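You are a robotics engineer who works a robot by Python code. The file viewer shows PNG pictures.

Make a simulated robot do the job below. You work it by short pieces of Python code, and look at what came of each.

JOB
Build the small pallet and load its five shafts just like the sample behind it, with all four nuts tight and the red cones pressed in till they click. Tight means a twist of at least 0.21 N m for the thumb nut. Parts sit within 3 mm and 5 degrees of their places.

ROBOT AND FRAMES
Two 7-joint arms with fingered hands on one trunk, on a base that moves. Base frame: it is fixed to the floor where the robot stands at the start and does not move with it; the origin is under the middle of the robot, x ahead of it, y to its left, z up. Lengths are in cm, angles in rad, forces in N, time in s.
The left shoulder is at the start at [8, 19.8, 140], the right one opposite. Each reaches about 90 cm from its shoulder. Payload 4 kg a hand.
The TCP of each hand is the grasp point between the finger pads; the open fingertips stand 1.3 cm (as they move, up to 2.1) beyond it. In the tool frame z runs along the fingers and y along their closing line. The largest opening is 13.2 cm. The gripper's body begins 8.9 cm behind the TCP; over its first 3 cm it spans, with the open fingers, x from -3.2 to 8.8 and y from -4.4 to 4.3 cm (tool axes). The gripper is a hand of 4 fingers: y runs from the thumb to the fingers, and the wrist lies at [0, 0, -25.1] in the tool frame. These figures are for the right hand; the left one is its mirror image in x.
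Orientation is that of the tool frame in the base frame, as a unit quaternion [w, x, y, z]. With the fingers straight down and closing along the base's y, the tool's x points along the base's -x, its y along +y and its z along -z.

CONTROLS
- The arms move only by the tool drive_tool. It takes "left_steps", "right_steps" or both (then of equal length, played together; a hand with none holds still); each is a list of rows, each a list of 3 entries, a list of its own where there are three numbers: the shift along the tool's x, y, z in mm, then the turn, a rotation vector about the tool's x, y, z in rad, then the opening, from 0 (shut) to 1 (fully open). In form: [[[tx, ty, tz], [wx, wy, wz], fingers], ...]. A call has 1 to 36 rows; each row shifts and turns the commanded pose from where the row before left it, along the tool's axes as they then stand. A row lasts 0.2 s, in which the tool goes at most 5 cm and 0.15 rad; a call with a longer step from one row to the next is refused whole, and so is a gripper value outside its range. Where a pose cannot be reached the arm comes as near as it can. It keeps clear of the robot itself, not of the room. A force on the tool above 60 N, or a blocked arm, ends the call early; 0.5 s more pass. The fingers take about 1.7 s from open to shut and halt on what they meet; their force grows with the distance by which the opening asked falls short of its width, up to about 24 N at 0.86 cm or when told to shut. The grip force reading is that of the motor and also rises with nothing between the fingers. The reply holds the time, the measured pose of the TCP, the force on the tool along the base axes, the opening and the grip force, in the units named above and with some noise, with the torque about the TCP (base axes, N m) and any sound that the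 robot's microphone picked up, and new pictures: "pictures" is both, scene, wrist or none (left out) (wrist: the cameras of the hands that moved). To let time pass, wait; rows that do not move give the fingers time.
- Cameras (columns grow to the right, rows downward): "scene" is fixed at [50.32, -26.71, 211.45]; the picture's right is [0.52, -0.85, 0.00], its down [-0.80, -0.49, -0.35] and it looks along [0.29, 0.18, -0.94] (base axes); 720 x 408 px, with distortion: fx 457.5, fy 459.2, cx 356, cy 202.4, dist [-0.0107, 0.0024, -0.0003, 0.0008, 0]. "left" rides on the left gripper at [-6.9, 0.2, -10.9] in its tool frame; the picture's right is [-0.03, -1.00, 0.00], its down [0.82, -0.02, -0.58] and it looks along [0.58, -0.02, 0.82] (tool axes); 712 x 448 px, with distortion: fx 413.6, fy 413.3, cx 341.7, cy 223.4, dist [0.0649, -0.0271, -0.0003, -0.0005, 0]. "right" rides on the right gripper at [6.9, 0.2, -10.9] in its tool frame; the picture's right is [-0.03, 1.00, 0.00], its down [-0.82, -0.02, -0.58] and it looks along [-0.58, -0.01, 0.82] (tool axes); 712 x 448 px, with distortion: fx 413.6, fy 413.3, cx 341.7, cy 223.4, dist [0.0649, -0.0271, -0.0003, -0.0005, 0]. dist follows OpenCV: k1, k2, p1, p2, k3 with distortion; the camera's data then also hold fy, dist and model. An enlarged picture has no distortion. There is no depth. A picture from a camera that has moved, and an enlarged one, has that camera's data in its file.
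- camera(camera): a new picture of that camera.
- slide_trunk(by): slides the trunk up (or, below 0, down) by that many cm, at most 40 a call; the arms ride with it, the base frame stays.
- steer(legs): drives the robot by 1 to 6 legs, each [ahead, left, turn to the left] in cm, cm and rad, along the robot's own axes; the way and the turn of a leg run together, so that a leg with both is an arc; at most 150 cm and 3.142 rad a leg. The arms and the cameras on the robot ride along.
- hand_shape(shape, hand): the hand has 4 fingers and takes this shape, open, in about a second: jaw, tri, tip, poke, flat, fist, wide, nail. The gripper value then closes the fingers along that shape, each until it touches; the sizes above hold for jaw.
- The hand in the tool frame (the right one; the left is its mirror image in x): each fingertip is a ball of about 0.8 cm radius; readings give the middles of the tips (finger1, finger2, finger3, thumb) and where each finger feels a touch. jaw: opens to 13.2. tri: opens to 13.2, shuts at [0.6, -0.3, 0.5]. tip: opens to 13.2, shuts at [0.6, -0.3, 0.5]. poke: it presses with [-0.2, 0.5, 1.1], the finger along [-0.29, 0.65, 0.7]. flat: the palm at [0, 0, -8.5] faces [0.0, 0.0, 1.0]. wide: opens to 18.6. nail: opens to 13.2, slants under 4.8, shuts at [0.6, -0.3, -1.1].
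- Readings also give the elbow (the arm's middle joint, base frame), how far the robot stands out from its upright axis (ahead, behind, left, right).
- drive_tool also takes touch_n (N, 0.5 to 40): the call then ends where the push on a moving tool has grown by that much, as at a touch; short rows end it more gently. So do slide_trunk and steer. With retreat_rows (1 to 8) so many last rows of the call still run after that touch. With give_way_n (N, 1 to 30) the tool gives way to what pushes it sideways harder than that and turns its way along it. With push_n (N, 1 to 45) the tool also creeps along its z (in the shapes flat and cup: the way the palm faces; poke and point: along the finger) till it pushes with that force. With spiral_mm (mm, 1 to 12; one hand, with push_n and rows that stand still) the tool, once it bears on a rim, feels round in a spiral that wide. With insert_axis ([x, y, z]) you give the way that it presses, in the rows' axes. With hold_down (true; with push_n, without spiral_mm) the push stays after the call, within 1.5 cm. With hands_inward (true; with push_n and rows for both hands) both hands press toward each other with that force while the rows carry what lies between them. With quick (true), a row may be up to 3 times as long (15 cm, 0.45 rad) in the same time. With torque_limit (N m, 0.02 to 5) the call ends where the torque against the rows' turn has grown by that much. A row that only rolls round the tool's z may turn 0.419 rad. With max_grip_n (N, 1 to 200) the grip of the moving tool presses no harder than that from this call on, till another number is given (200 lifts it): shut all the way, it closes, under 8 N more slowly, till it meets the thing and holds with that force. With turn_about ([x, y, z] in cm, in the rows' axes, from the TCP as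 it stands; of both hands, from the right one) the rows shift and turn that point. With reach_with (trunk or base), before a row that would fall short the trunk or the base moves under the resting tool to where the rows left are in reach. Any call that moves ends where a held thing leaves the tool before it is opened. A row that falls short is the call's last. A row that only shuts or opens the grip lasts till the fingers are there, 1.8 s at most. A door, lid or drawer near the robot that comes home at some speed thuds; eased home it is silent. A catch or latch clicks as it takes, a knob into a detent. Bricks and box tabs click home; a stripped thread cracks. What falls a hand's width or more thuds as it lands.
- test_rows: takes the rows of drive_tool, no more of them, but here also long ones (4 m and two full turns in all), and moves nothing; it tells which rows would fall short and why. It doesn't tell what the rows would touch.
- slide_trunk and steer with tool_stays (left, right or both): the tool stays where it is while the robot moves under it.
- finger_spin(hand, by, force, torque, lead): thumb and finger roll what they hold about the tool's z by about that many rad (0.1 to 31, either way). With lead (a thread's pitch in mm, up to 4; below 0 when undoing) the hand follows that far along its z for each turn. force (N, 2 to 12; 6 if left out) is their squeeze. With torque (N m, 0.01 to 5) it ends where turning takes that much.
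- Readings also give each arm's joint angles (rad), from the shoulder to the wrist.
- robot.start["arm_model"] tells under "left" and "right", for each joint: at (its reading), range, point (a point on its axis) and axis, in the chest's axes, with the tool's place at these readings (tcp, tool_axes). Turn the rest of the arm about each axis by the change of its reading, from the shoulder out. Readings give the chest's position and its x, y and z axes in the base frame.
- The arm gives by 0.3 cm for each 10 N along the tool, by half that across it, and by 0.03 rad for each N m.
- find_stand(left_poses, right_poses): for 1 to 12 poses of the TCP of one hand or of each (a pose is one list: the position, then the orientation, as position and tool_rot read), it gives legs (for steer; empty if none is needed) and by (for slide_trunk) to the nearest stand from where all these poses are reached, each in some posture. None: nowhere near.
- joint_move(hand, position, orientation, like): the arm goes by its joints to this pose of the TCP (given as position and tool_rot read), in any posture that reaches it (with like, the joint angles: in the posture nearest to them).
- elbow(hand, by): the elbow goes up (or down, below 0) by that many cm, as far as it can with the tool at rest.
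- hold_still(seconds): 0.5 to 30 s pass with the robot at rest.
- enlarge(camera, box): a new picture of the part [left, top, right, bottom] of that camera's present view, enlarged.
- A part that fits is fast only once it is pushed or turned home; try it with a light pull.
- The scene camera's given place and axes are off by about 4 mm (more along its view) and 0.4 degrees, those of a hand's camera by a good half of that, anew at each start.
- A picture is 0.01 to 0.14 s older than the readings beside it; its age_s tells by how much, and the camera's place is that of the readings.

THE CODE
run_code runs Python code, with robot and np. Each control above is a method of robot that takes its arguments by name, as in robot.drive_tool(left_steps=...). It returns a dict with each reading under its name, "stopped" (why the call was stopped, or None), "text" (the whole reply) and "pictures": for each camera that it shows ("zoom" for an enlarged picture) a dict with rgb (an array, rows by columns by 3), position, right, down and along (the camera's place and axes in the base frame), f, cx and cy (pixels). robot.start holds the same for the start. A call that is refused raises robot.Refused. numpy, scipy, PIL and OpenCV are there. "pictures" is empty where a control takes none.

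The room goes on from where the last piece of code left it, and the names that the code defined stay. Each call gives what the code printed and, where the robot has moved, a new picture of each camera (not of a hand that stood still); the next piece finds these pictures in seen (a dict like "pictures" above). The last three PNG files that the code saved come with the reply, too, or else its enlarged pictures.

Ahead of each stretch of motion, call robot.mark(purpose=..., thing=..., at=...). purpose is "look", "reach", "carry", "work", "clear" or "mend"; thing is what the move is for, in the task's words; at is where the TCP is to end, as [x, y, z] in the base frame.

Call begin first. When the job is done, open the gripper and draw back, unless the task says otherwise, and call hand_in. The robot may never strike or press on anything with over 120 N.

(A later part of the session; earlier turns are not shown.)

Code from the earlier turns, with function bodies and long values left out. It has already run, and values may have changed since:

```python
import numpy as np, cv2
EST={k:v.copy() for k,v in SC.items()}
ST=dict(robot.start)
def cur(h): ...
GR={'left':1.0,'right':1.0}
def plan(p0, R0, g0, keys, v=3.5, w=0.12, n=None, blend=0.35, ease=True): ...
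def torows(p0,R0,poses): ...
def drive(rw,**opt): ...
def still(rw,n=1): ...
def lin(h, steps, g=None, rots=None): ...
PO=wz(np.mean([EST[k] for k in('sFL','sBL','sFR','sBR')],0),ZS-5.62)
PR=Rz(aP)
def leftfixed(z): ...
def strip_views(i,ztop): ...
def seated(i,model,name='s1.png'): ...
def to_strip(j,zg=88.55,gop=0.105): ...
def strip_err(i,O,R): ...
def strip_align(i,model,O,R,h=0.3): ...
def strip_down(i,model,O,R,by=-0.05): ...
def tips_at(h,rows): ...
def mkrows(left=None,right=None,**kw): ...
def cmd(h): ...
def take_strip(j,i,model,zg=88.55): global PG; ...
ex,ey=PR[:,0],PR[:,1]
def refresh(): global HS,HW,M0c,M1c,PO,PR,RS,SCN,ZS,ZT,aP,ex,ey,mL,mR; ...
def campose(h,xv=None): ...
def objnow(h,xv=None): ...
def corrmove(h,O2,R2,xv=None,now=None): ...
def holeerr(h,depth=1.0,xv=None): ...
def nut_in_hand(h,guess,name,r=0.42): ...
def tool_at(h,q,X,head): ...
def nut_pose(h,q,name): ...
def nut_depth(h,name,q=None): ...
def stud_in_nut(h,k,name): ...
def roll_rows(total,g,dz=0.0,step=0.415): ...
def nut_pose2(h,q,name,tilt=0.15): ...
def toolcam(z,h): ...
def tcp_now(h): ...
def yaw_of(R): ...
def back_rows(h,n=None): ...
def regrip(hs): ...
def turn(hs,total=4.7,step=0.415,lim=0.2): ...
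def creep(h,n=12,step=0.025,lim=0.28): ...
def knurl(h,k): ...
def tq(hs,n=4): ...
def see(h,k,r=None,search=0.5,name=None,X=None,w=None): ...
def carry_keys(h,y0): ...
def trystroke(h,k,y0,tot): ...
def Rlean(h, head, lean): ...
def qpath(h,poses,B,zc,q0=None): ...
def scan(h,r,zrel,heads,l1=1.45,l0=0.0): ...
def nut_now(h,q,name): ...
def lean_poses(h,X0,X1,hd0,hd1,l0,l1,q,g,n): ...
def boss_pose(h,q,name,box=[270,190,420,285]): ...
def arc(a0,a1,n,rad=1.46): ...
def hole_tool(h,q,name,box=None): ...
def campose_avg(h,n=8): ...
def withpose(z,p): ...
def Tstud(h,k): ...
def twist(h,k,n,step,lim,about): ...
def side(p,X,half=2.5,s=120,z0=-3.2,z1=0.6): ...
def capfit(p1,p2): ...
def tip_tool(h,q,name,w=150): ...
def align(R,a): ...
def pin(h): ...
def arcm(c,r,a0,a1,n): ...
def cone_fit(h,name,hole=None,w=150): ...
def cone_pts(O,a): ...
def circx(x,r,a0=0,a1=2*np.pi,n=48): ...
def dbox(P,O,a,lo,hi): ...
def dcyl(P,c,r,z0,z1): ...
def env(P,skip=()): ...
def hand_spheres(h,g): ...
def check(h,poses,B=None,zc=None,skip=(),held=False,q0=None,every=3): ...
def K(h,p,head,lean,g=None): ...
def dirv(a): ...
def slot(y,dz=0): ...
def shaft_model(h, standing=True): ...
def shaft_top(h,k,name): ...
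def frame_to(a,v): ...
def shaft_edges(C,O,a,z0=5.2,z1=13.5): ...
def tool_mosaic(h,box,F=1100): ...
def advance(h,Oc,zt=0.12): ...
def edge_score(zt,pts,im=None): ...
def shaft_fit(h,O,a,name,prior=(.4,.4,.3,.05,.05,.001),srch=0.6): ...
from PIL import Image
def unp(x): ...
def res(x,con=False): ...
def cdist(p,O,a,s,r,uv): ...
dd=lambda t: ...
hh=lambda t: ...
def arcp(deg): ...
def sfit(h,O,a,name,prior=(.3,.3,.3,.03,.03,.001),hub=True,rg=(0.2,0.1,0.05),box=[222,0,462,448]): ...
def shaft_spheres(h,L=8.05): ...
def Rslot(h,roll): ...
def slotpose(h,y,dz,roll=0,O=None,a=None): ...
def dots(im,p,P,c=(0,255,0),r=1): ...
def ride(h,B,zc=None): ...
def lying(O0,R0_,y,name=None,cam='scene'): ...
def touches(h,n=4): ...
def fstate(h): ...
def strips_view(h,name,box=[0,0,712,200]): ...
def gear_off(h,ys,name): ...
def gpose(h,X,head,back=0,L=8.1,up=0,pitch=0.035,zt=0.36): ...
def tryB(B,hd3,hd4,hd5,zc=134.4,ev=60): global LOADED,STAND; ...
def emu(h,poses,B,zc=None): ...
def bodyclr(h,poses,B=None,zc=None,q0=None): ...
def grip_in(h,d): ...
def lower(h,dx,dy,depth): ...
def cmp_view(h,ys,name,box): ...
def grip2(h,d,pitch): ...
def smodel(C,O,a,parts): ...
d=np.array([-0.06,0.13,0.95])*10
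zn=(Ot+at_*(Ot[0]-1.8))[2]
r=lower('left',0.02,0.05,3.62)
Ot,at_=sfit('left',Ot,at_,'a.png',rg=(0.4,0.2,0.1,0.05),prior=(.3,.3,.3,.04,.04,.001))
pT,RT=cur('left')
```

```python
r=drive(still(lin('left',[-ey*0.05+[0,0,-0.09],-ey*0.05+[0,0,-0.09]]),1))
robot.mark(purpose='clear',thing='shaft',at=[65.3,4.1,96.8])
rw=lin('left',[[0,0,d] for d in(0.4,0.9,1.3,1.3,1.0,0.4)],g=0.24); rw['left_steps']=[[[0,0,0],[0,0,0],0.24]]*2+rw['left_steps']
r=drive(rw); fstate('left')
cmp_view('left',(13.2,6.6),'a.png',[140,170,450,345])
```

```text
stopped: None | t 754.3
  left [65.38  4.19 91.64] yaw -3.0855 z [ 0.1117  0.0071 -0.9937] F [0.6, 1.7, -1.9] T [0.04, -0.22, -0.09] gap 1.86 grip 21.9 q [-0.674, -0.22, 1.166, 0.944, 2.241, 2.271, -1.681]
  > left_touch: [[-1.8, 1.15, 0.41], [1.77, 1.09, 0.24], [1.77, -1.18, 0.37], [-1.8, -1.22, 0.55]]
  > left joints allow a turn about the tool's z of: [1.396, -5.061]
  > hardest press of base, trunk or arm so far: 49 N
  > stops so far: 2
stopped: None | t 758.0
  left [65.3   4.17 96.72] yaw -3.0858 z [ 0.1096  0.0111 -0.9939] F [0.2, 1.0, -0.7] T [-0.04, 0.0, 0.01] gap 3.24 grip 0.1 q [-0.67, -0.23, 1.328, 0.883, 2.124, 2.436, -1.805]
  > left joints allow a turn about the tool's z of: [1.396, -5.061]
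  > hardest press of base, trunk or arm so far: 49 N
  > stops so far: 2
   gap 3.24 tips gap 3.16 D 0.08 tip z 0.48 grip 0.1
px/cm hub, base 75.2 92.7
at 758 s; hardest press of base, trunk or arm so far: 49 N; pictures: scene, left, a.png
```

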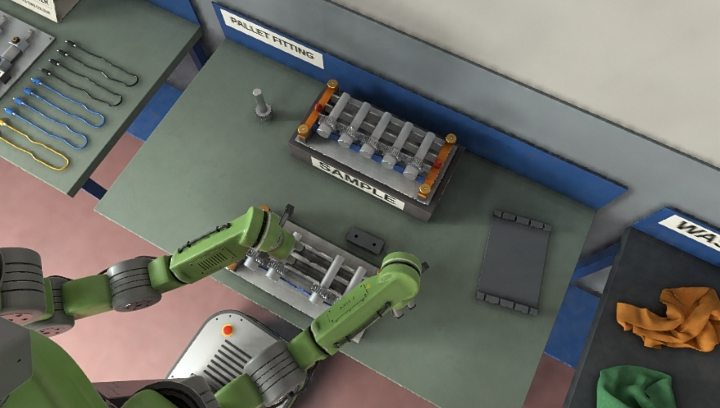

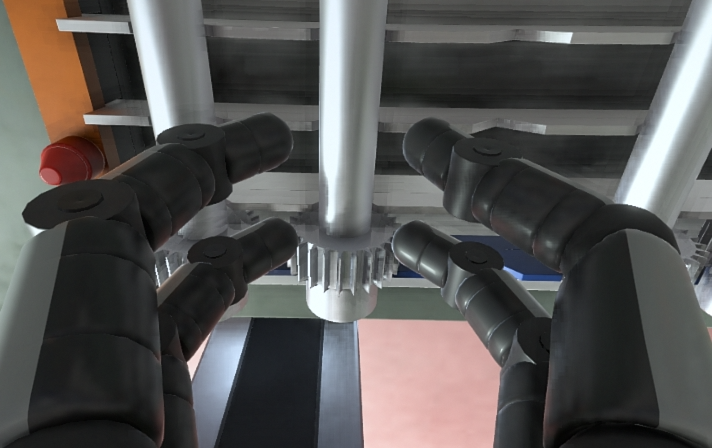

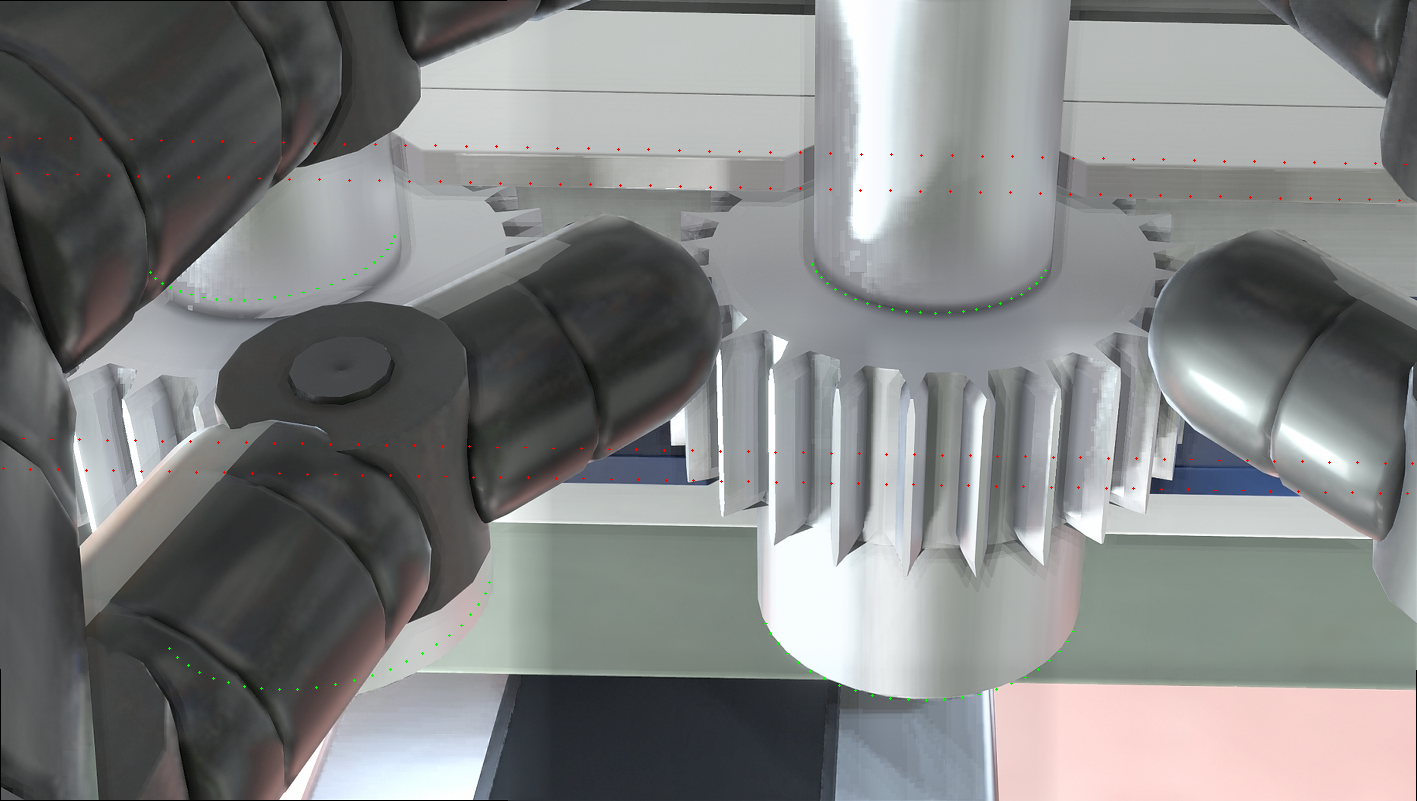

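```python
LOADED=[-13.2,-6.6,13.2,6.6]; STAND=['h5']
X5=see('scene','h5'); X5[2]=85.05
p0,R0=cmd('left'); hd=0.27; pg,Rg=gpose('left',X5,hd,L=7.95,pitch=0.05,zt=0.25); pb,_=gpose('left',X5,hd,2.6,L=7.95,pitch=0.05,zt=0.25)
k1=[(p0+[2.5,2.5,1.3],Rlean('left',0.1,0.18),0.27),K('left',[75,19,98],0.35,0.5,0.3),K('left',pb-dirv(hd)*9+[0,0,3],hd+0.22,1.15,0.34),K('left',pb-dirv(hd)*2.8+[0,0,0.9],hd+0.08,1.52,0.34),(pb,Rg,0.34)]
a1=plan(p0,R0,0.24,k1,v=3,w=0.11); check('left',a1,every=4); bodyclr('left',a1)
rw={'left_steps':torows(p0,R0,a1)}; t=robot.test_rows(left_steps=torows(p0,R0,a1+[(pg,Rg,0.3)]))['text']; print(t)
```

```text
scene h5 [98.37 35.95 99.07] [-0.04 -0.08  0.  ] 1.192
left n 19 ik err 0.001 max dq 0.40 {'table': (1.1, 18, 26), 'plinth': (4.8, 15, 8), 'pallet': (3.4, 16, 26), 'h5': (1.0, 18, 0), 'slot13': (2.5, 0, 0), 'slot7': (2.1, 0, 5)}
    0 [-0.66 -0.23  1.32  0.89  2.12  2.42 -1.8 ] 0.0
    4 [-0.51 -0.35  1.28  1.1   2.1   2.21 -1.69] 0.0
    8 [-0.37 -0.37  1.08  1.28  2.13  1.75 -1.42] 0.0
    12 [-0.23 -0.24  0.75  1.25  2.02  1.11 -0.94] 0.0
    16 [-0.1   0.13  0.18  1.13  1.24  0.52  0.1 ] 0.0
    18 [-0.04  0.32 -0.04  1.04  0.7   0.5   0.65] 0.001
   upper arm: min 21.6 at 13 [  4.7  20.4 -16.5] first 23.2 last [ 13.1  19.6 -15.9]
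every row is in reach
left fingertips at the last pose, as now bent (base frame): [[97.9, 38.3, 94.8], [98.0, 38.4, 91.2], [99.3, 33.7, 91.2], [99.1, 33.7, 94.8]]
at 758 s; hardest press of base, trunk or arm so far: 49 N; pictures: scene, 2279_zoom.png
```

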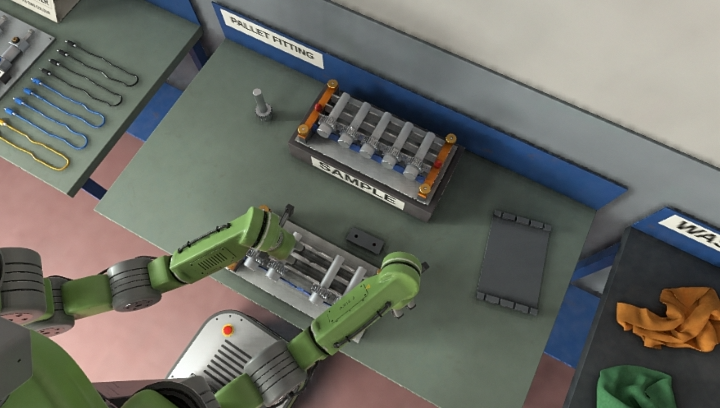

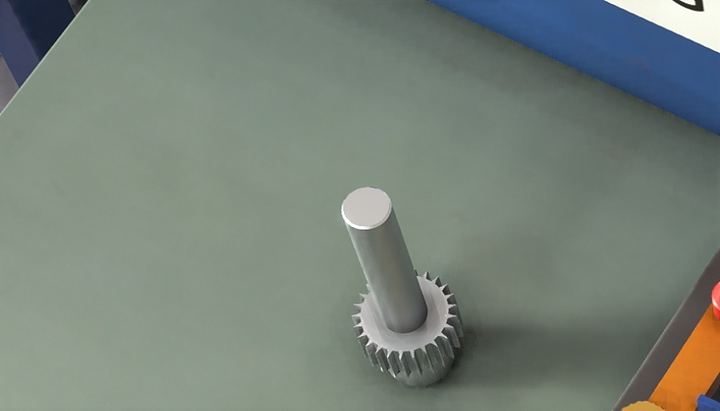

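```python
robot.mark(purpose='reach',thing='shaft',at=[float(x) for x in pg])
r=drive(rw); pT,RT=cur('left'); print(RT.T@(X5-pT),RT.T@np.array([0,0,1.]))
Ot,at_=sfit('left',RT.T@(X5-pT)+[0,0.12,0.1],RT.T@np.array([0,0,1.]),'a.png',rg=(0.4,0.2,0.1,0.05),prior=(.3,.4,.3,.005,.005,.001))
ims=[lying(PO,PR,y) for y in(13.2,6.6)]; Image.fromarray(np.vstack(ims)).save('b.png')
for k in('sFL','sBL'): see('scene',k,r=0.3,X=EST[k],search=0.3)
```

```text
stopped: None | t 762.3
  left [95.76 35.08 92.77] yaw 0.3046 z [0.9627 0.266  0.0502] F [-1.2, 0.0, -1.5] T [0.04, -0.03, -0.03] gap 4.43 grip 0.0 q [-0.04, 0.307, -0.009, 0.997, 0.656, 0.522, 0.684]
  > left joints allow a turn about the tool's z of: [3.84, -2.269]
  > hardest press of base, trunk or arm so far: 49 N
  > stops so far: 2
[7.84855051 0.13300738 2.36034558] [-0.9987391   0.00175586  0.05017094]
left hub end [7.96 0.17 2.44] axis [-0.9987  0.0025  0.0501] | at near pair [0.18 2.75] at far pair [0.19 2.93]
y 13.2 centre [-0.16 13.17  5.21] axis [ 1.    -0.008 -0.003]
y 6.6 centre [0.04 6.59 5.22] axis [ 1.    -0.009 -0.002]
scene sFL [55.3  15.35 91.87] [0.02 0.01 0.  ] 0.311
scene sBL [71.83 16.34 91.86] [-0.03 -0.01  0.  ] 0.311
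at 762 s; hardest press of base, trunk or arm so far: 49 N; pictures: scene, left, a.png, b.png
```

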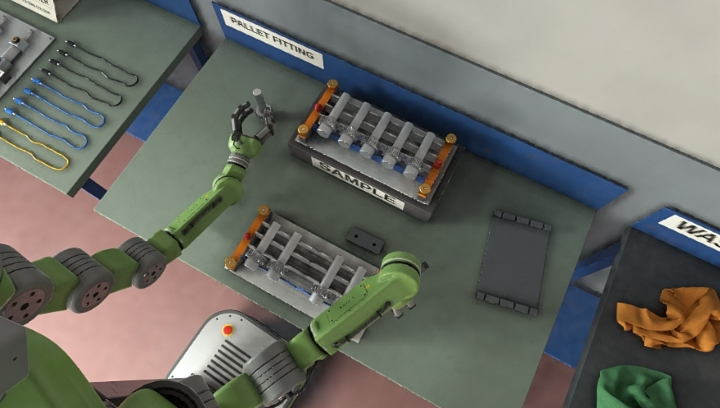

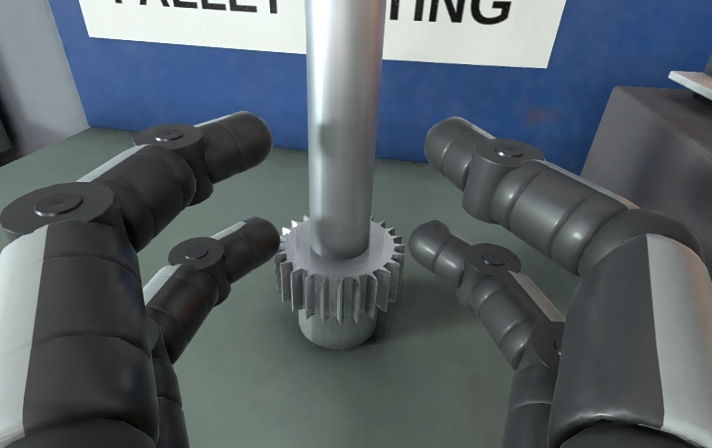

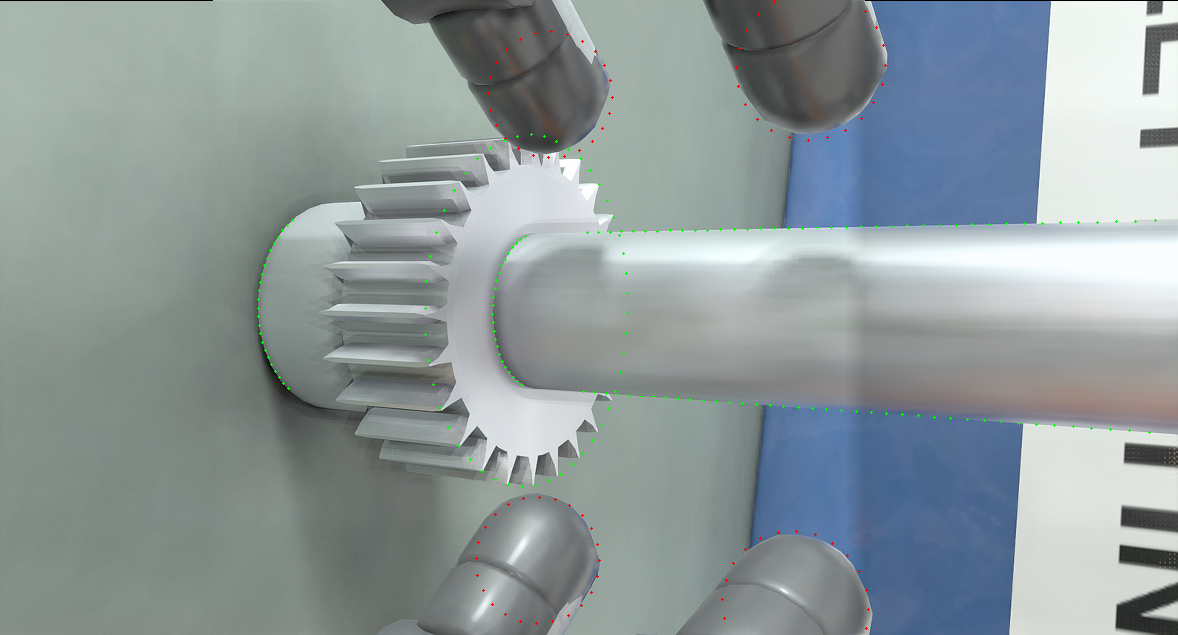

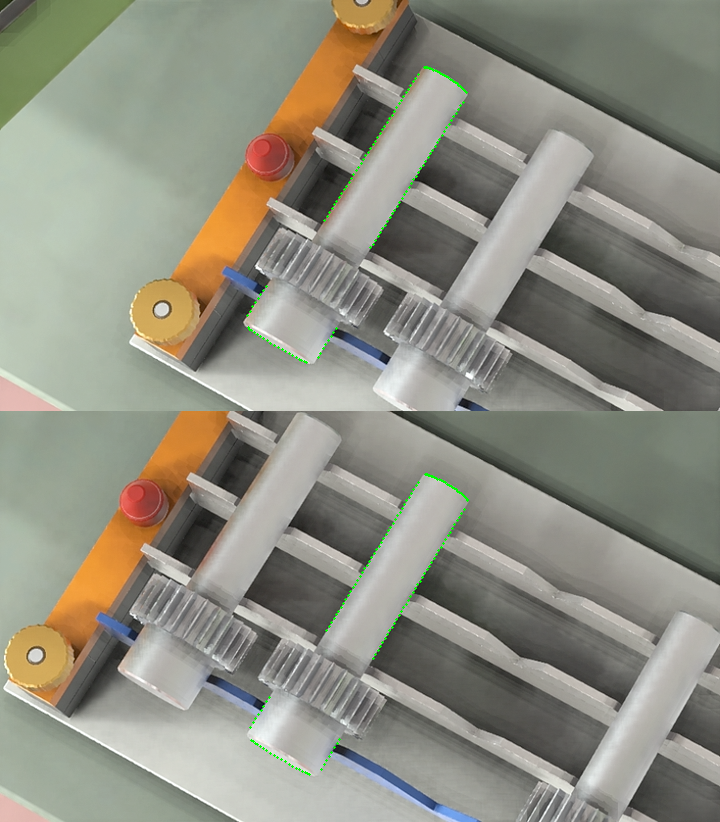

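```python
def grip2(h,d,pitch,zt=0.14):
    s=1 if h=='right' else -1; d=np.array(d)*10; g=GR[h]; av=np.array([s,0,pitch]); av/=np.linalg.norm(av)
    rows=[[list(map(float,d*w)),[0,0,0],g_] for w,g_ in zip((0.15,0.27,0.27,0.19,0.09,0.03),(g,g,0.31,0.28,0.25,0.22))]
    r=drive({h+'_steps':rows})
    O,a=sfit(h,np.array([-8.0*s,0.02,zt-6.2*pitch]),av,'a.png',rg=(0.3,0.2,0.1,0.05),prior=(.3,.3,.3,.01,.005,.001))
    zn=(O+a*(abs(O[0])-1.8))[2]; c=np.array([0,O[1]+7*a[1]-0.02,zn-zt]); c[np.abs(c)<0.09]=0; c*=0.7; print('corr',c)
    if np.abs(c).max()>0.5: return O,a,False
    pre=[[list(map(float,c*10)),[0,0,0],0.22],[[0,0,0],[0,0,0],0.22]] if np.abs(c).max()>0 else []
    r=drive({h+'_steps':pre+[[[0,0,0],[0,0,0],0.0]]*3},max_grip_n=4); fstate(h)
    O,a=sfit(h,O-c,a,'a.png',rg=(0.3,0.2,0.1,0.05),prior=(.3,.3,.3,.01,.005,.001)); zn=(O+a*(abs(O[0])-1.8))[2]
    if not 0.04<zn<0.25: return O,a,False
    r=drive({h+'_steps':[[[0,0,0],[0,0,0],0.0]]*5},max_grip_n=22); fstate(h)
    O,a=sfit(h,O,a,'a.png',rg=(0.3,0.2,0.1,0.05),prior=(.3,.3,.3,.01,.01,.001)); return O,a,True
Ot,at_,ok=grip2('left',[0.0,0.12,2.45],0.05); print(ok)
```

```text
stopped: None | t 764.2
  left [98.01 36.1  92.99] yaw 0.3046 z [0.9627 0.266  0.0502] F [-0.1, 0.2, 0.1] T [0.03, -0.01, 0.01] gap 2.93 grip 0.1 q [-0.017, 0.41, -0.044, 0.894, 0.564, 0.536, 0.771]
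  > left joints allow a turn about the tool's z of: [3.84, -2.094]
  > hardest press of base, trunk or arm so far: 49 N
  > stops so far: 2
left hub end [ 7.98 -0.09  0.1 ] axis [-0.9987  0.002   0.05  ] | at near pair [-0.07  0.41] at far pair [-0.07  0.59]
corr [ 0.         -0.06418984  0.18855898]
stopped: None | t 766.3
  left [98.17 36.05 92.85] yaw 0.2774 z [0.9623 0.2673 0.05  ] F [1.4, 1.8, 0.1] T [0.02, -0.03, 0.04] gap 1.9 grip 4.3 q [-0.021, 0.424, -0.049, 0.88, 0.559, 0.546, 0.773]
  > left_mean force: [-0.09, 0.29, 0.14]
  > left_touch: [[-1.86, 1.1, 0.59], [1.84, 1.3, 0.5], [1.84, -1.22, 0.45], [-1.76, -1.21, 0.48]]
  > right_mean force: [-0.16, 0.03, 0.19]
  > left joints allow a turn about the tool's z of: [3.84, -2.094]
  > hardest press of base, trunk or arm so far: 49 N
  > stops so far: 2
   gap 1.9 tips gap 1.94 D -0.04 tip z 0.59 grip 4.3
left hub end [ 7.98  0.07 -0.1 ] axis [-0.9988 -0.0028  0.0498] | at near pair [0.05 0.21] at far pair [0.04 0.39]
stopped: None | t 767.3
  left [98.2  36.03 92.85] yaw 0.3046 z [0.9627 0.266  0.0502] F [1.7, 1.7, -0.2] T [0.01, -0.1, -0.02] gap 1.9 grip 21.4 q [-0.021, 0.426, -0.049, 0.878, 0.553, 0.55, 0.777]
  > left_mean force: [1.87, 1.89, 0.19]
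  > left_touch: [[-1.76, 1.26, 0.54], [1.81, 1.13, 0.36], [1.78, -1.12, 0.39], [-1.78, -1.09, 0.37]]
  > right_mean force: [-0.28, -0.12, 0.12]
  > left joints allow a turn about the tool's z of: [3.84, -2.094]
  > hardest press of base, trunk or arm so far: 49 N
  > stops so far: 2
   gap 1.9 tips gap 1.70 D 0.20 tip z 0.45 grip 21.4
left hub end [ 7.97  0.06 -0.21] axis [-0.9987  0.      0.0516] | at near pair [0.06 0.11] at far pair [0.06 0.3 ]
True
at 767 s; hardest press of base, trunk or arm so far: 49 N; pictures: scene, left, a.png
```

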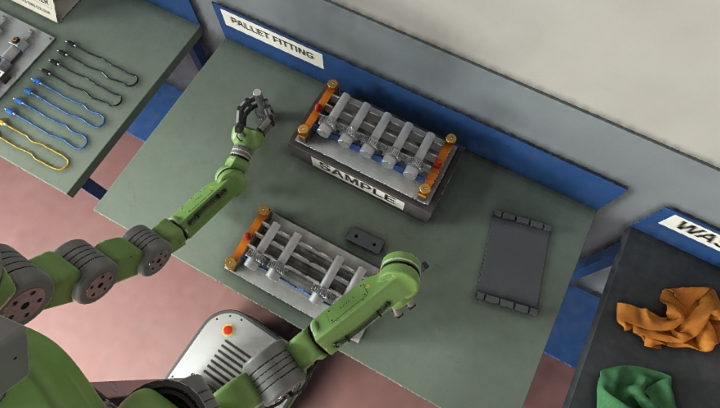

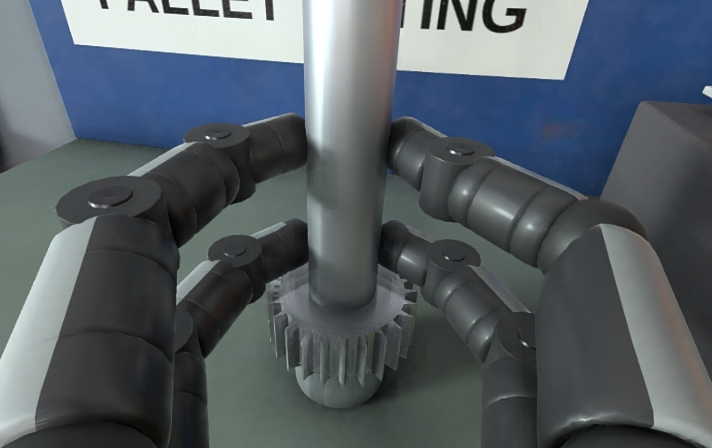

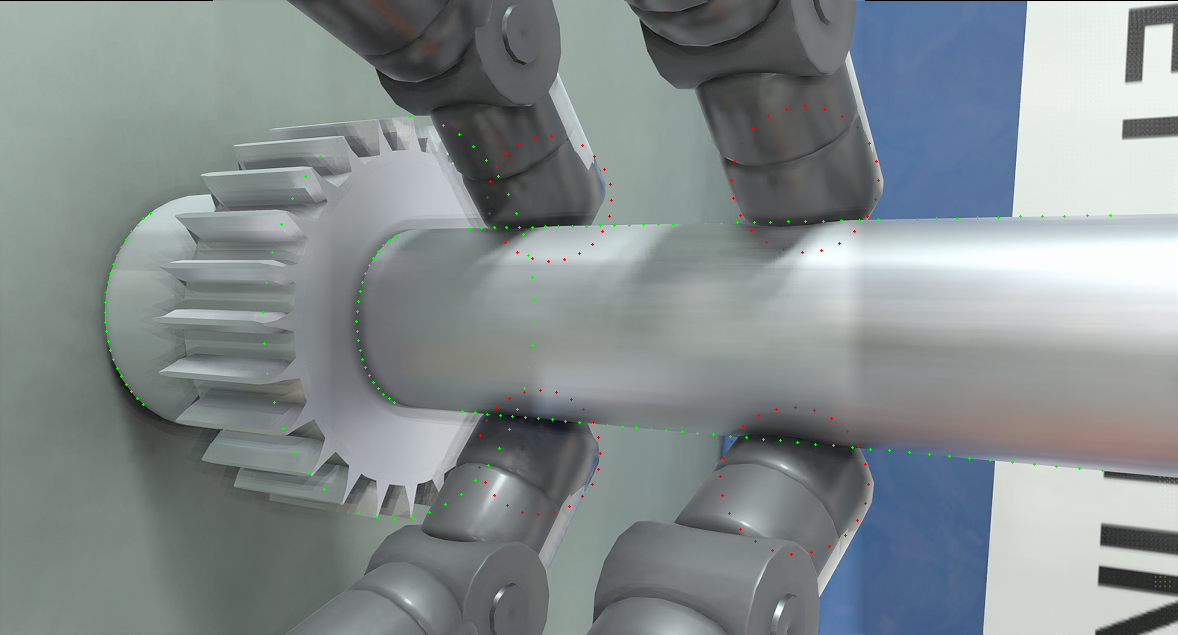

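```python
STAND=[]; p0,R0=cmd('left'); pl=p0+[0,0,0.9]
pe,Re=slotpose('left',0,3.6,0,O=Ot,a=at_)
k2=[K('left',[92.5,36,95.4],0.45,1.32),K('left',[84,32.5,94.8],0.42,0.85),K('left',[76.5,26.5,95.5],0.3,0.4)]
k3=[K('left',[71.5,18.5,98.2],0.17,0.2),K('left',[67.5,8.5,98.9],0.08,0.08),(pe+[0.2,2.2,3.5],Re,None),(pe+[0,0.1,1.5],Re,None),(pe,Re,None)]
a2=plan(pl,R0,0,k2,v=2.2,w=0.075); a3=plan(k2[-1][0],k2[-1][1],0,k3,v=1.5,w=0.05)
q=check('left',a2,held=True,every=6); check('left',a3[:-3],held=True,q0=q,every=6); bodyclr('left',a2+a3)
ok=emu('left',[(pl,R0,0)]+a2+a3+[(pe-[0,0,3.6],Re,0)],ST['robot x, y, heading'])
if ok:
    robot.mark(purpose='carry',thing='shaft',at=[float(x) for x in pe-[0,0,3.6]])
    r=drive(still(lin('left',[[0,0,d] for d in(0.1,0.15,0.15,0.15,0.2,0.15)]),2)); fstate('left')
    Ot,at_=sfit('left',Ot,at_,'a.png',rg=(0.3,0.2,0.1,0.05),prior=(.3,.3,.3,.02,.02,.001))
    if not r['stopped'] and r['left_mean force'][2]<-7.5 and Ot[0]<8.3:
        r=drive(still(mkrows(left=k2,v=2.2,w=0.075),1)); fstate('left')
        Ot,at_=sfit('left',Ot+[0,0,0.15],at_+[0,0,-0.015],'a.png',rg=(0.5,0.3,0.1,0.05),prior=(.3,.3,.3,.04,.04,.001))
```

```text
left n 20 ik err 0.001 max dq 0.34 {'table': (0.0, 0, 26), 'pallet': (4.7, 19, 27)}
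    0 [-0.02  0.37  0.01  0.94  0.73  0.48  0.63] 0.001
    6 [-0.12 -0.14  0.72  1.04  1.98  0.79 -0.73] 0.0
    12 [-0.15 -0.39  1.09  1.11  2.32  1.33 -1.33] 0.0
    18 [-0.17 -0.44  1.33  1.02  2.36  1.86 -1.72] 0.0
    19 [-0.17 -0.44  1.35  1.01  2.36  1.89 -1.73] 0.001
left n 22 ik err 0.001 max dq 0.05 {'pallet': (1.8, 5, 27), 'slot-7': (3.0, 21, 27), 'slot13': (1.1, 11, 34), 'slot7': (1.1, 17, 27)}
    0 [-0.18 -0.44  1.36  1.    2.35  1.91 -1.74] 0.0
    6 [-0.31 -0.43  1.5   0.88  2.26  2.2  -1.88] 0.0
    12 [-0.49 -0.33  1.54  0.74  2.2   2.36 -1.88] 0.0
    18 [-0.66 -0.12  1.42  0.62  2.19  2.4  -1.76] 0.0
    21 [-0.73  0.    1.3   0.59  2.22  2.36 -1.67] 0.0
   upper arm: min 21.1 at 12 [  1.5  20.7 -15.5] first 25.5 last [  8.3  19.3 -16.8]
   test: ['every row is in reach'] 47
stopped: None | t 769.7
  left [98.18 35.89 94.  ] yaw 0.2760 z [0.963  0.2646 0.05  ] F [0.6, 0.4, -8.6] T [-0.03, 0.02, 0.01] gap 1.93 grip 22.3 q [-0.021, 0.379, -0.009, 0.935, 0.642, 0.499, 0.707]
  > left_mean force: [0.11, 0.06, -8.37]
  > left_touch: [[-1.87, 1.26, 0.57], [1.8, 1.22, 0.3], [1.8, -1.1, 0.27], [-1.84, -1.16, 0.51]]
  > right_mean force: [-0.16, -0.16, 0.12]
  > left joints allow a turn about the tool's z of: [3.84, -2.269]
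  > hardest press of base, trunk or arm so far: 49 N
  > stops so far: 2
   gap 1.93 tips gap 1.70 D 0.23 tip z 0.45 grip 22.3
left hub end [ 7.99  0.08 -0.43] axis [-0.9973 -0.002   0.0737] | at near pair [0.07 0.03] at far pair [0.06 0.3 ]
stopped: None | t 774.4
  left [76.54 26.41 95.43] yaw -2.8446 z [ 0.3786  0.116  -0.9183] F [-1.3, 0.0, -8.4] T [0.06, -0.2, 0.02] gap 1.93 grip 22.1 q [-0.178, -0.421, 1.276, 1.103, 2.328, 1.937, -1.758]
  > left_touch: [[-1.9, 1.15, 0.49], [1.81, 1.24, 0.48], [1.75, -1.12, 0.52], [-1.79, -1.14, 0.35]]
  > left joints allow a turn about the tool's z of: [1.396, -5.061]
  > hardest press of base, trunk or arm so far: 49 N
  > stops so far: 2
   gap 1.93 tips gap 1.70 D 0.23 tip z 0.45 grip 22.1
left hub end [ 7.83  0.08 -0.1 ] axis [-9.993e-01 -8.000e-04  3.740e-02] | at near pair [0.07 0.13] at far pair [0.07 0.26]
at 774 s; hardest press of base, trunk or arm so far: 49 N; pictures: scene, left, a.png
```

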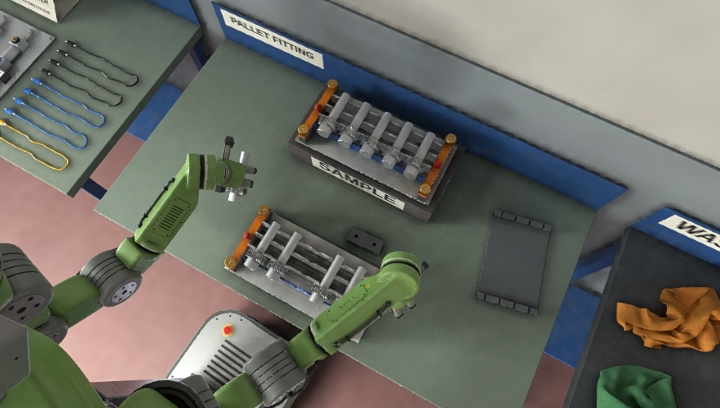

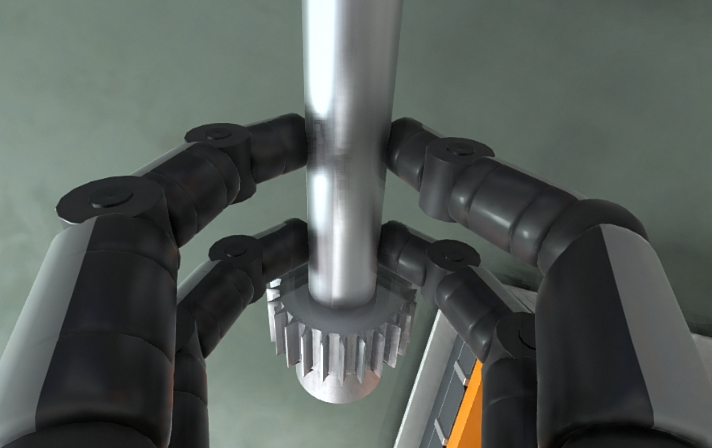

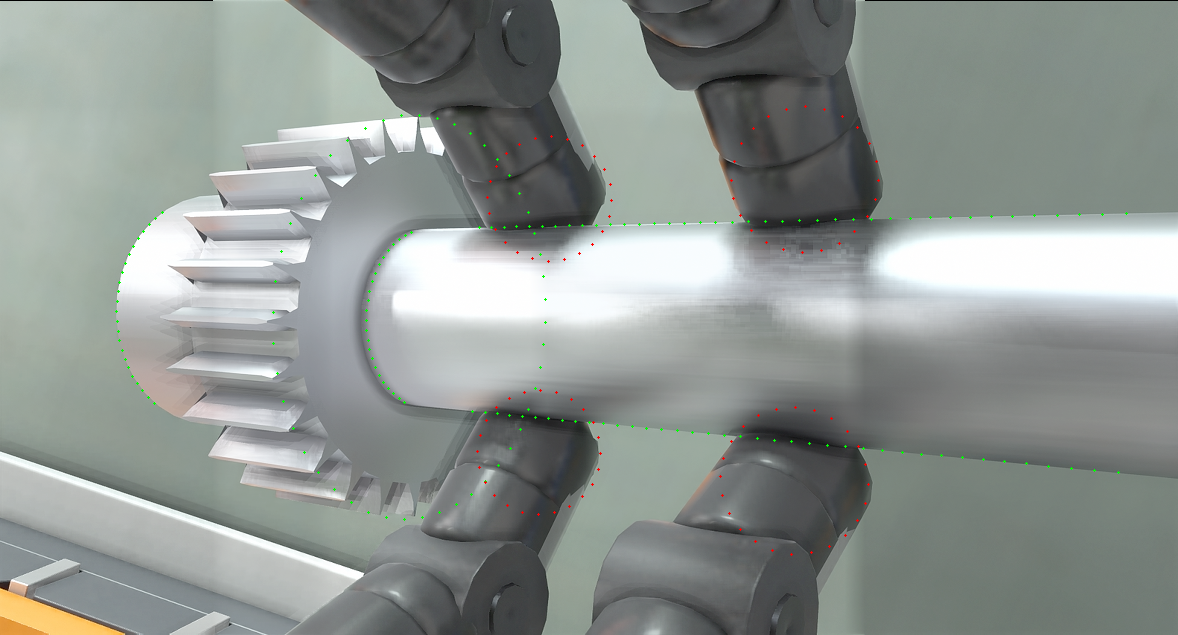

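```python
pe,Re=slotpose('left',0,3.6,0,O=Ot+[0.03,0,0.1],a=at_+[0,0,-0.012])
k3=[K('left',[71.5,18.5,98.4],0.17,0.2),K('left',[67.5,8.5,99.1],0.08,0.08),(pe+[0.2,2.0,3.7],Re,None),(pe+[0,0.1,1.5],Re,None),(pe,Re,None)]
r=drive(still(mkrows(left=k3,v=1.5,w=0.05),1)); fstate('left')
Ot,at_=sfit('left',Ot+[0,0,0.1],at_+[0,0,-0.012],'a.png',rg=(0.3,0.1,0.05),prior=(.3,.3,.3,.04,.04,.001))
pT,RT=cur('left'); print('hub end in pallet',(PR.T@(pT+RT@Ot-PO)).round(2),(PR.T@RT@at_).round(4))
strips_view('left','b.png')
```

```text
stopped: None | t 780.5
  left [65.63 -2.76 95.23] yaw -3.0775 z [ 2.200e-02  7.000e-04 -9.998e-01] F [0.1, 0.4, -8.2] T [0.03, -0.27, -0.02] gap 1.89 grip 22.0 q [-0.747, 0.068, 1.133, 0.681, 2.234, 2.37, -1.651]
  > left_touch: [[-1.82, 1.18, 0.53], [1.77, 1.21, 0.51], [1.77, -1.1, 0.46], [-1.79, -1.04, 0.38]]
  > left joints allow a turn about the tool's z of: [1.571, -5.061]
  > hardest press of base, trunk or arm so far: 49 N
  > stops so far: 2
   gap 1.89 tips gap 1.70 D 0.19 tip z 0.45 grip 22.0
left hub end [7.92 0.06 0.2 ] axis [-1.0e+00  7.0e-04  7.7e-03] | at near pair [0.07 0.24] at far pair [0.07 0.27]
hub end in pallet [-7.   -0.18  8.61] [0.9999 0.0038 0.0143]
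at 781 s; hardest press of base, trunk or arm so far: 49 N; pictures: scene, left, a.png, b.png
```

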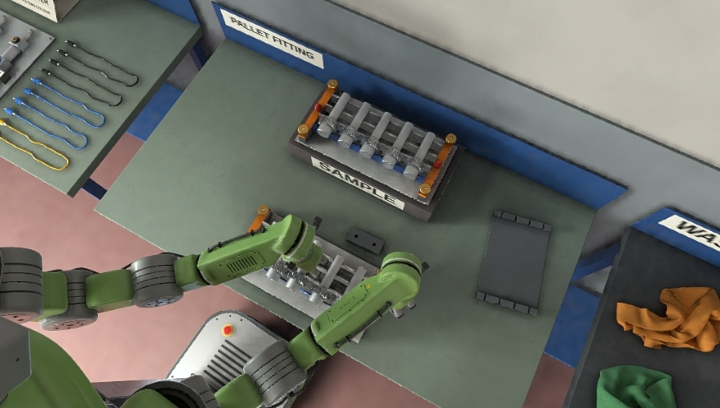

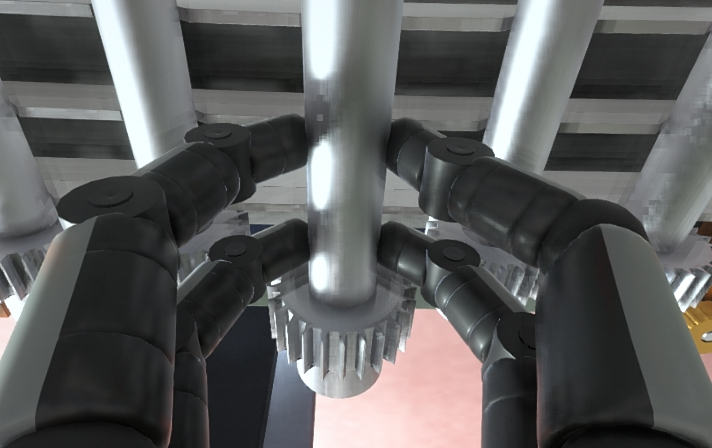

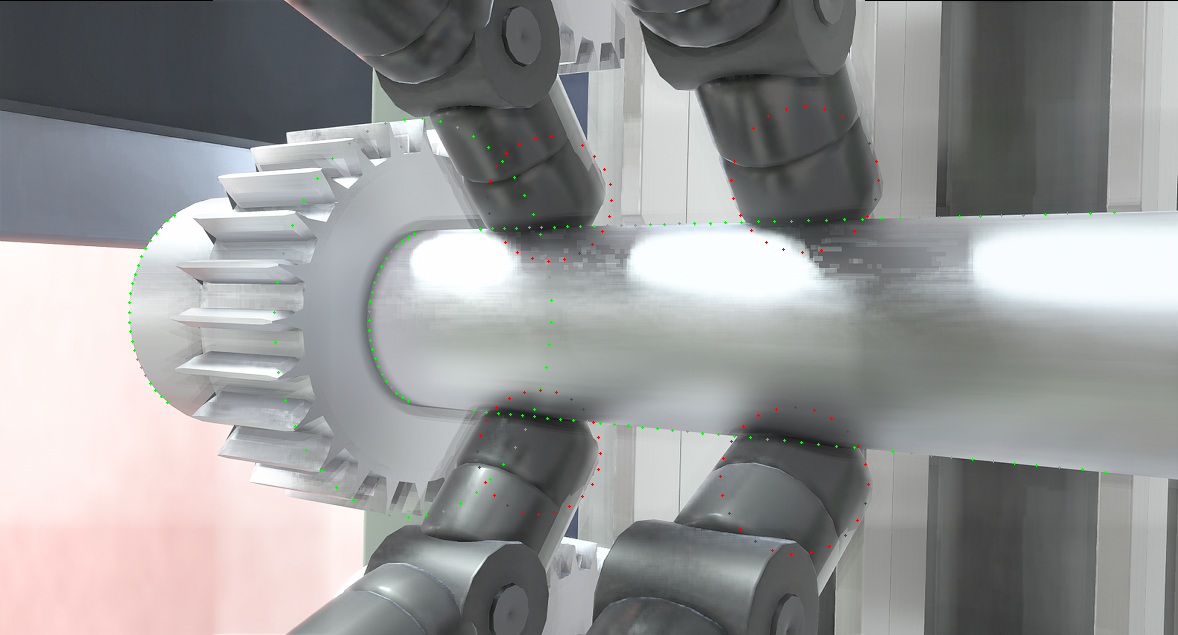

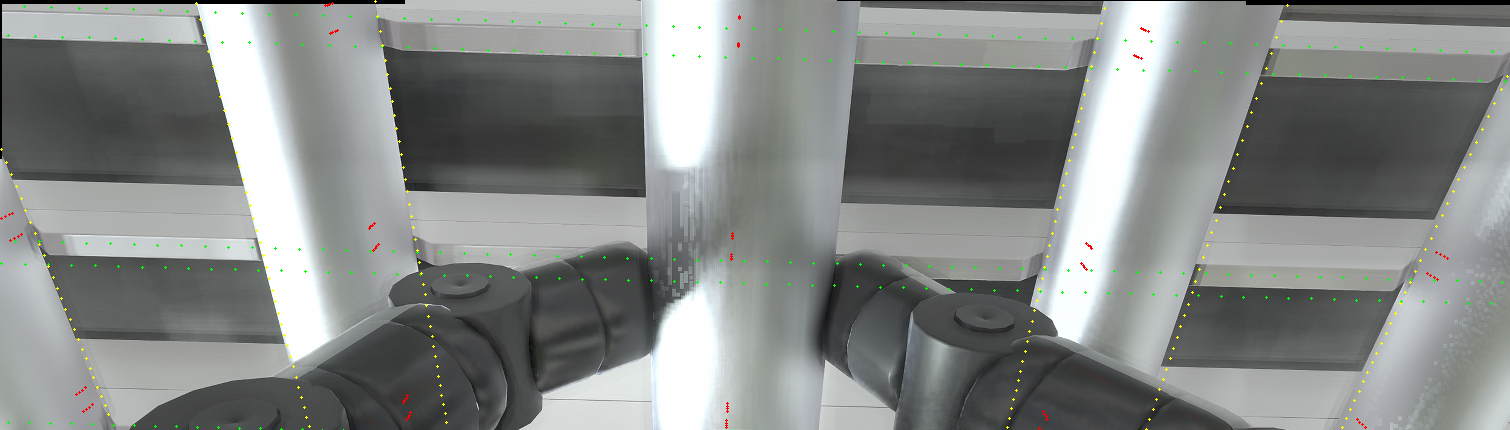

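```python
robot.mark(purpose='carry',thing='shaft',at=[65.58,-2.56,91.75])
r=lower('left',-0.04,0.19,3.45)
Ot,at_=sfit('left',Ot,at_,'a.png',rg=(0.4,0.2,0.1,0.05),prior=(.3,.3,.3,.04,.04,.001))
pT,RT=cur('left'); print('hub end in pallet',(PR.T@(pT+RT@Ot-PO)).round(2),(PR.T@RT@at_).round(4))
strips_view('left','b.png')
```

```text
stopped: stopped in row 15 (left hand): the force on the tool changed by as much as was asked; the commanded pose now lies on the row's line, as far along as the tool got | t 784.2
  left [65.58 -2.5  91.83] yaw -3.0776 z [ 0.0199  0.0026 -0.9998] F [1.9, -1.1, -7.0] T [-0.04, -0.23, 0.04] gap 1.93 grip 22.2 q [-0.744, 0.063, 1.035, 0.724, 2.306, 2.267, -1.583]
  > left_touch: [[-1.74, 1.24, 0.53], [1.94, 1.22, 0.45], [1.97, -1.15, 0.5], [-1.76, -1.24, 0.46]]
  > left joints allow a turn about the tool's z of: [1.571, -4.887]
  > hardest press of base, trunk or arm so far: 49 N
  > stops so far: 2
  > stopped in row 15 (left hand): the force on the tool changed by as much as was asked; the commanded pose now lies on the row's line, as far along as the tool got
   gap 1.93 tips gap 1.59 D 0.34 tip z 0.45 grip 22.2
left hub end [7.92 0.01 0.18] axis [-1.      0.0044  0.0078] | at near pair [0.04 0.23] at far pair [0.06 0.26]
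hub end in pallet [-7.03  0.04  5.25] [0.9999 0.0075 0.0122]
at 784 s; hardest press of base, trunk or arm so far: 49 N; pictures: scene, left, a.png, b.png
```

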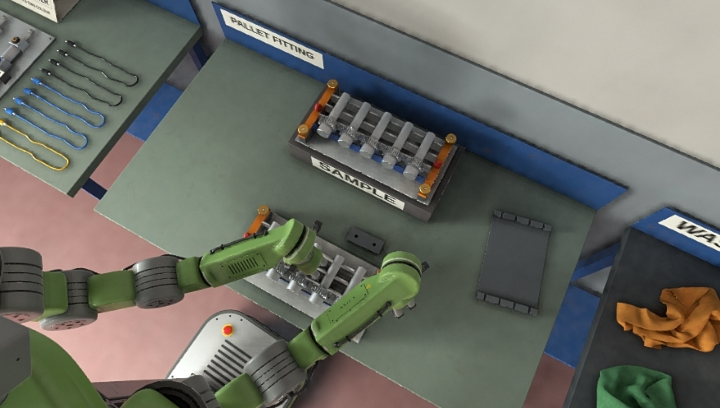

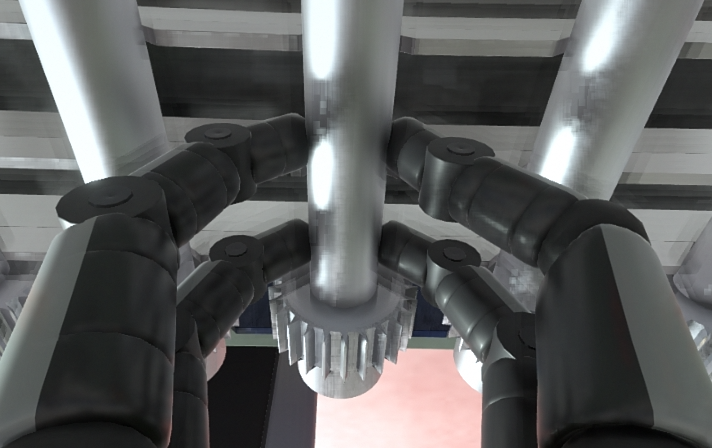

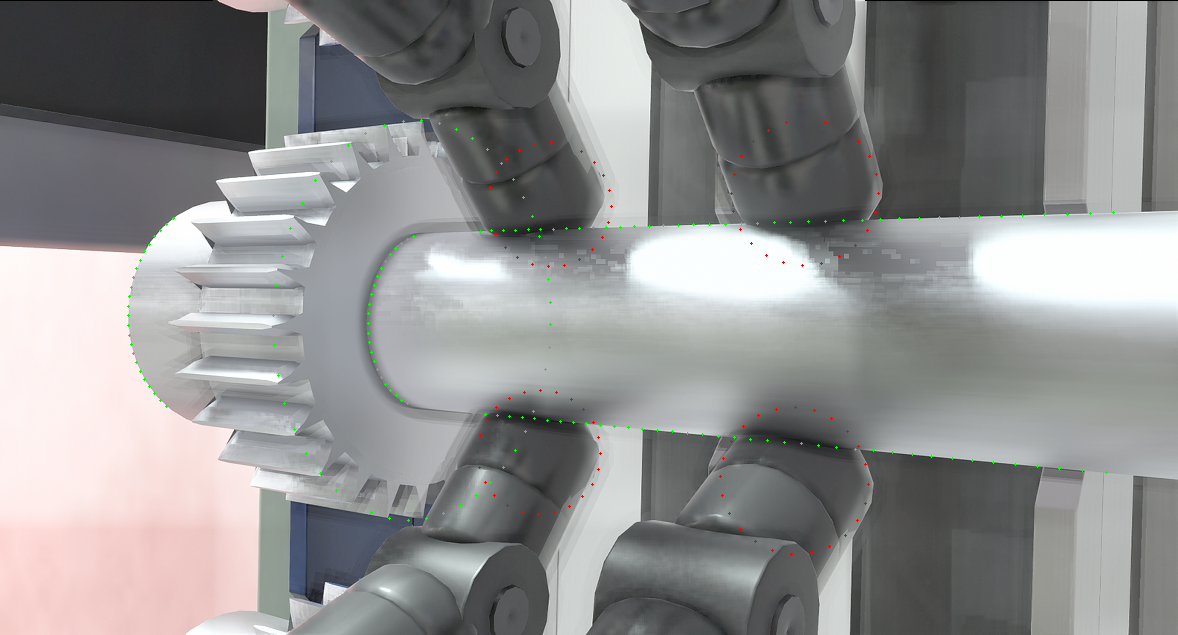

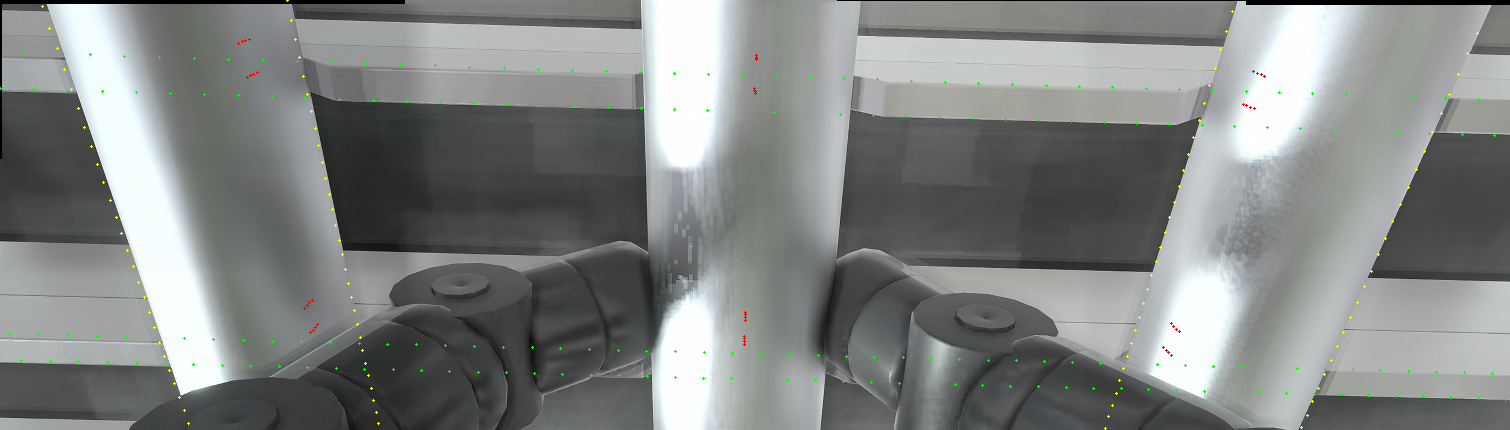

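```python
r=drive(still(lin('left',[[0,0,-0.11],[0,0,-0.11]]),1))
robot.mark(purpose='clear',thing='shaft',at=[65.6,-2.5,96.9])
rw=lin('left',[[0,0,d] for d in(0.4,0.9,1.3,1.3,1.0,0.4)],g=0.23); rw['left_steps']=[[[0,0,0],[0,0,0],0.23]]*2+rw['left_steps']
r=drive(rw); fstate('left')
cmp_view('left',(6.6,0,-6.6),'a.png',[170,150,520,335]); LOADED=[-13.2,-6.6,13.2,6.6,0]
strips_view('left','b.png')
```

```text
stopped: None | t 784.9
  left [65.61 -2.5  91.8 ] yaw -3.0795 z [ 0.0221 -0.0013 -0.9998] F [0.0, -2.2, -3.2] T [-0.02, -0.15, -0.04] gap 1.93 grip 21.5 q [-0.74, 0.066, 1.031, 0.723, 2.309, 2.264, -1.583]
  > left_touch: [[-1.79, 1.19, 0.55], [1.89, 1.15, 0.55], [1.88, -1.24, 0.46], [-1.83, -1.24, 0.37]]
  > left joints allow a turn about the tool's z of: [1.571, -4.887]
  > hardest press of base, trunk or arm so far: 49 N
  > stops so far: 2
stopped: None | t 788.1
  left [65.67 -2.33 96.9 ] yaw -3.0795 z [ 0.0242 -0.0053 -0.9997] F [-0.4, 0.2, -0.1] T [0.03, -0.03, 0.02] gap 3.02 grip 0.0 q [-0.74, 0.058, 1.18, 0.674, 2.204, 2.419, -1.693]
  > left joints allow a turn about the tool's z of: [1.571, -5.061]
  > hardest press of base, trunk or arm so far: 49 N
  > stops so far: 2
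   gap 3.02 tips gap 3.03 D -0.01 tip z 0.52 grip 0.0
px/cm hub, base 69.2 88.4
at 788 s; hardest press of base, trunk or arm so far: 49 N; pictures: scene, left, a.png, b.png
```

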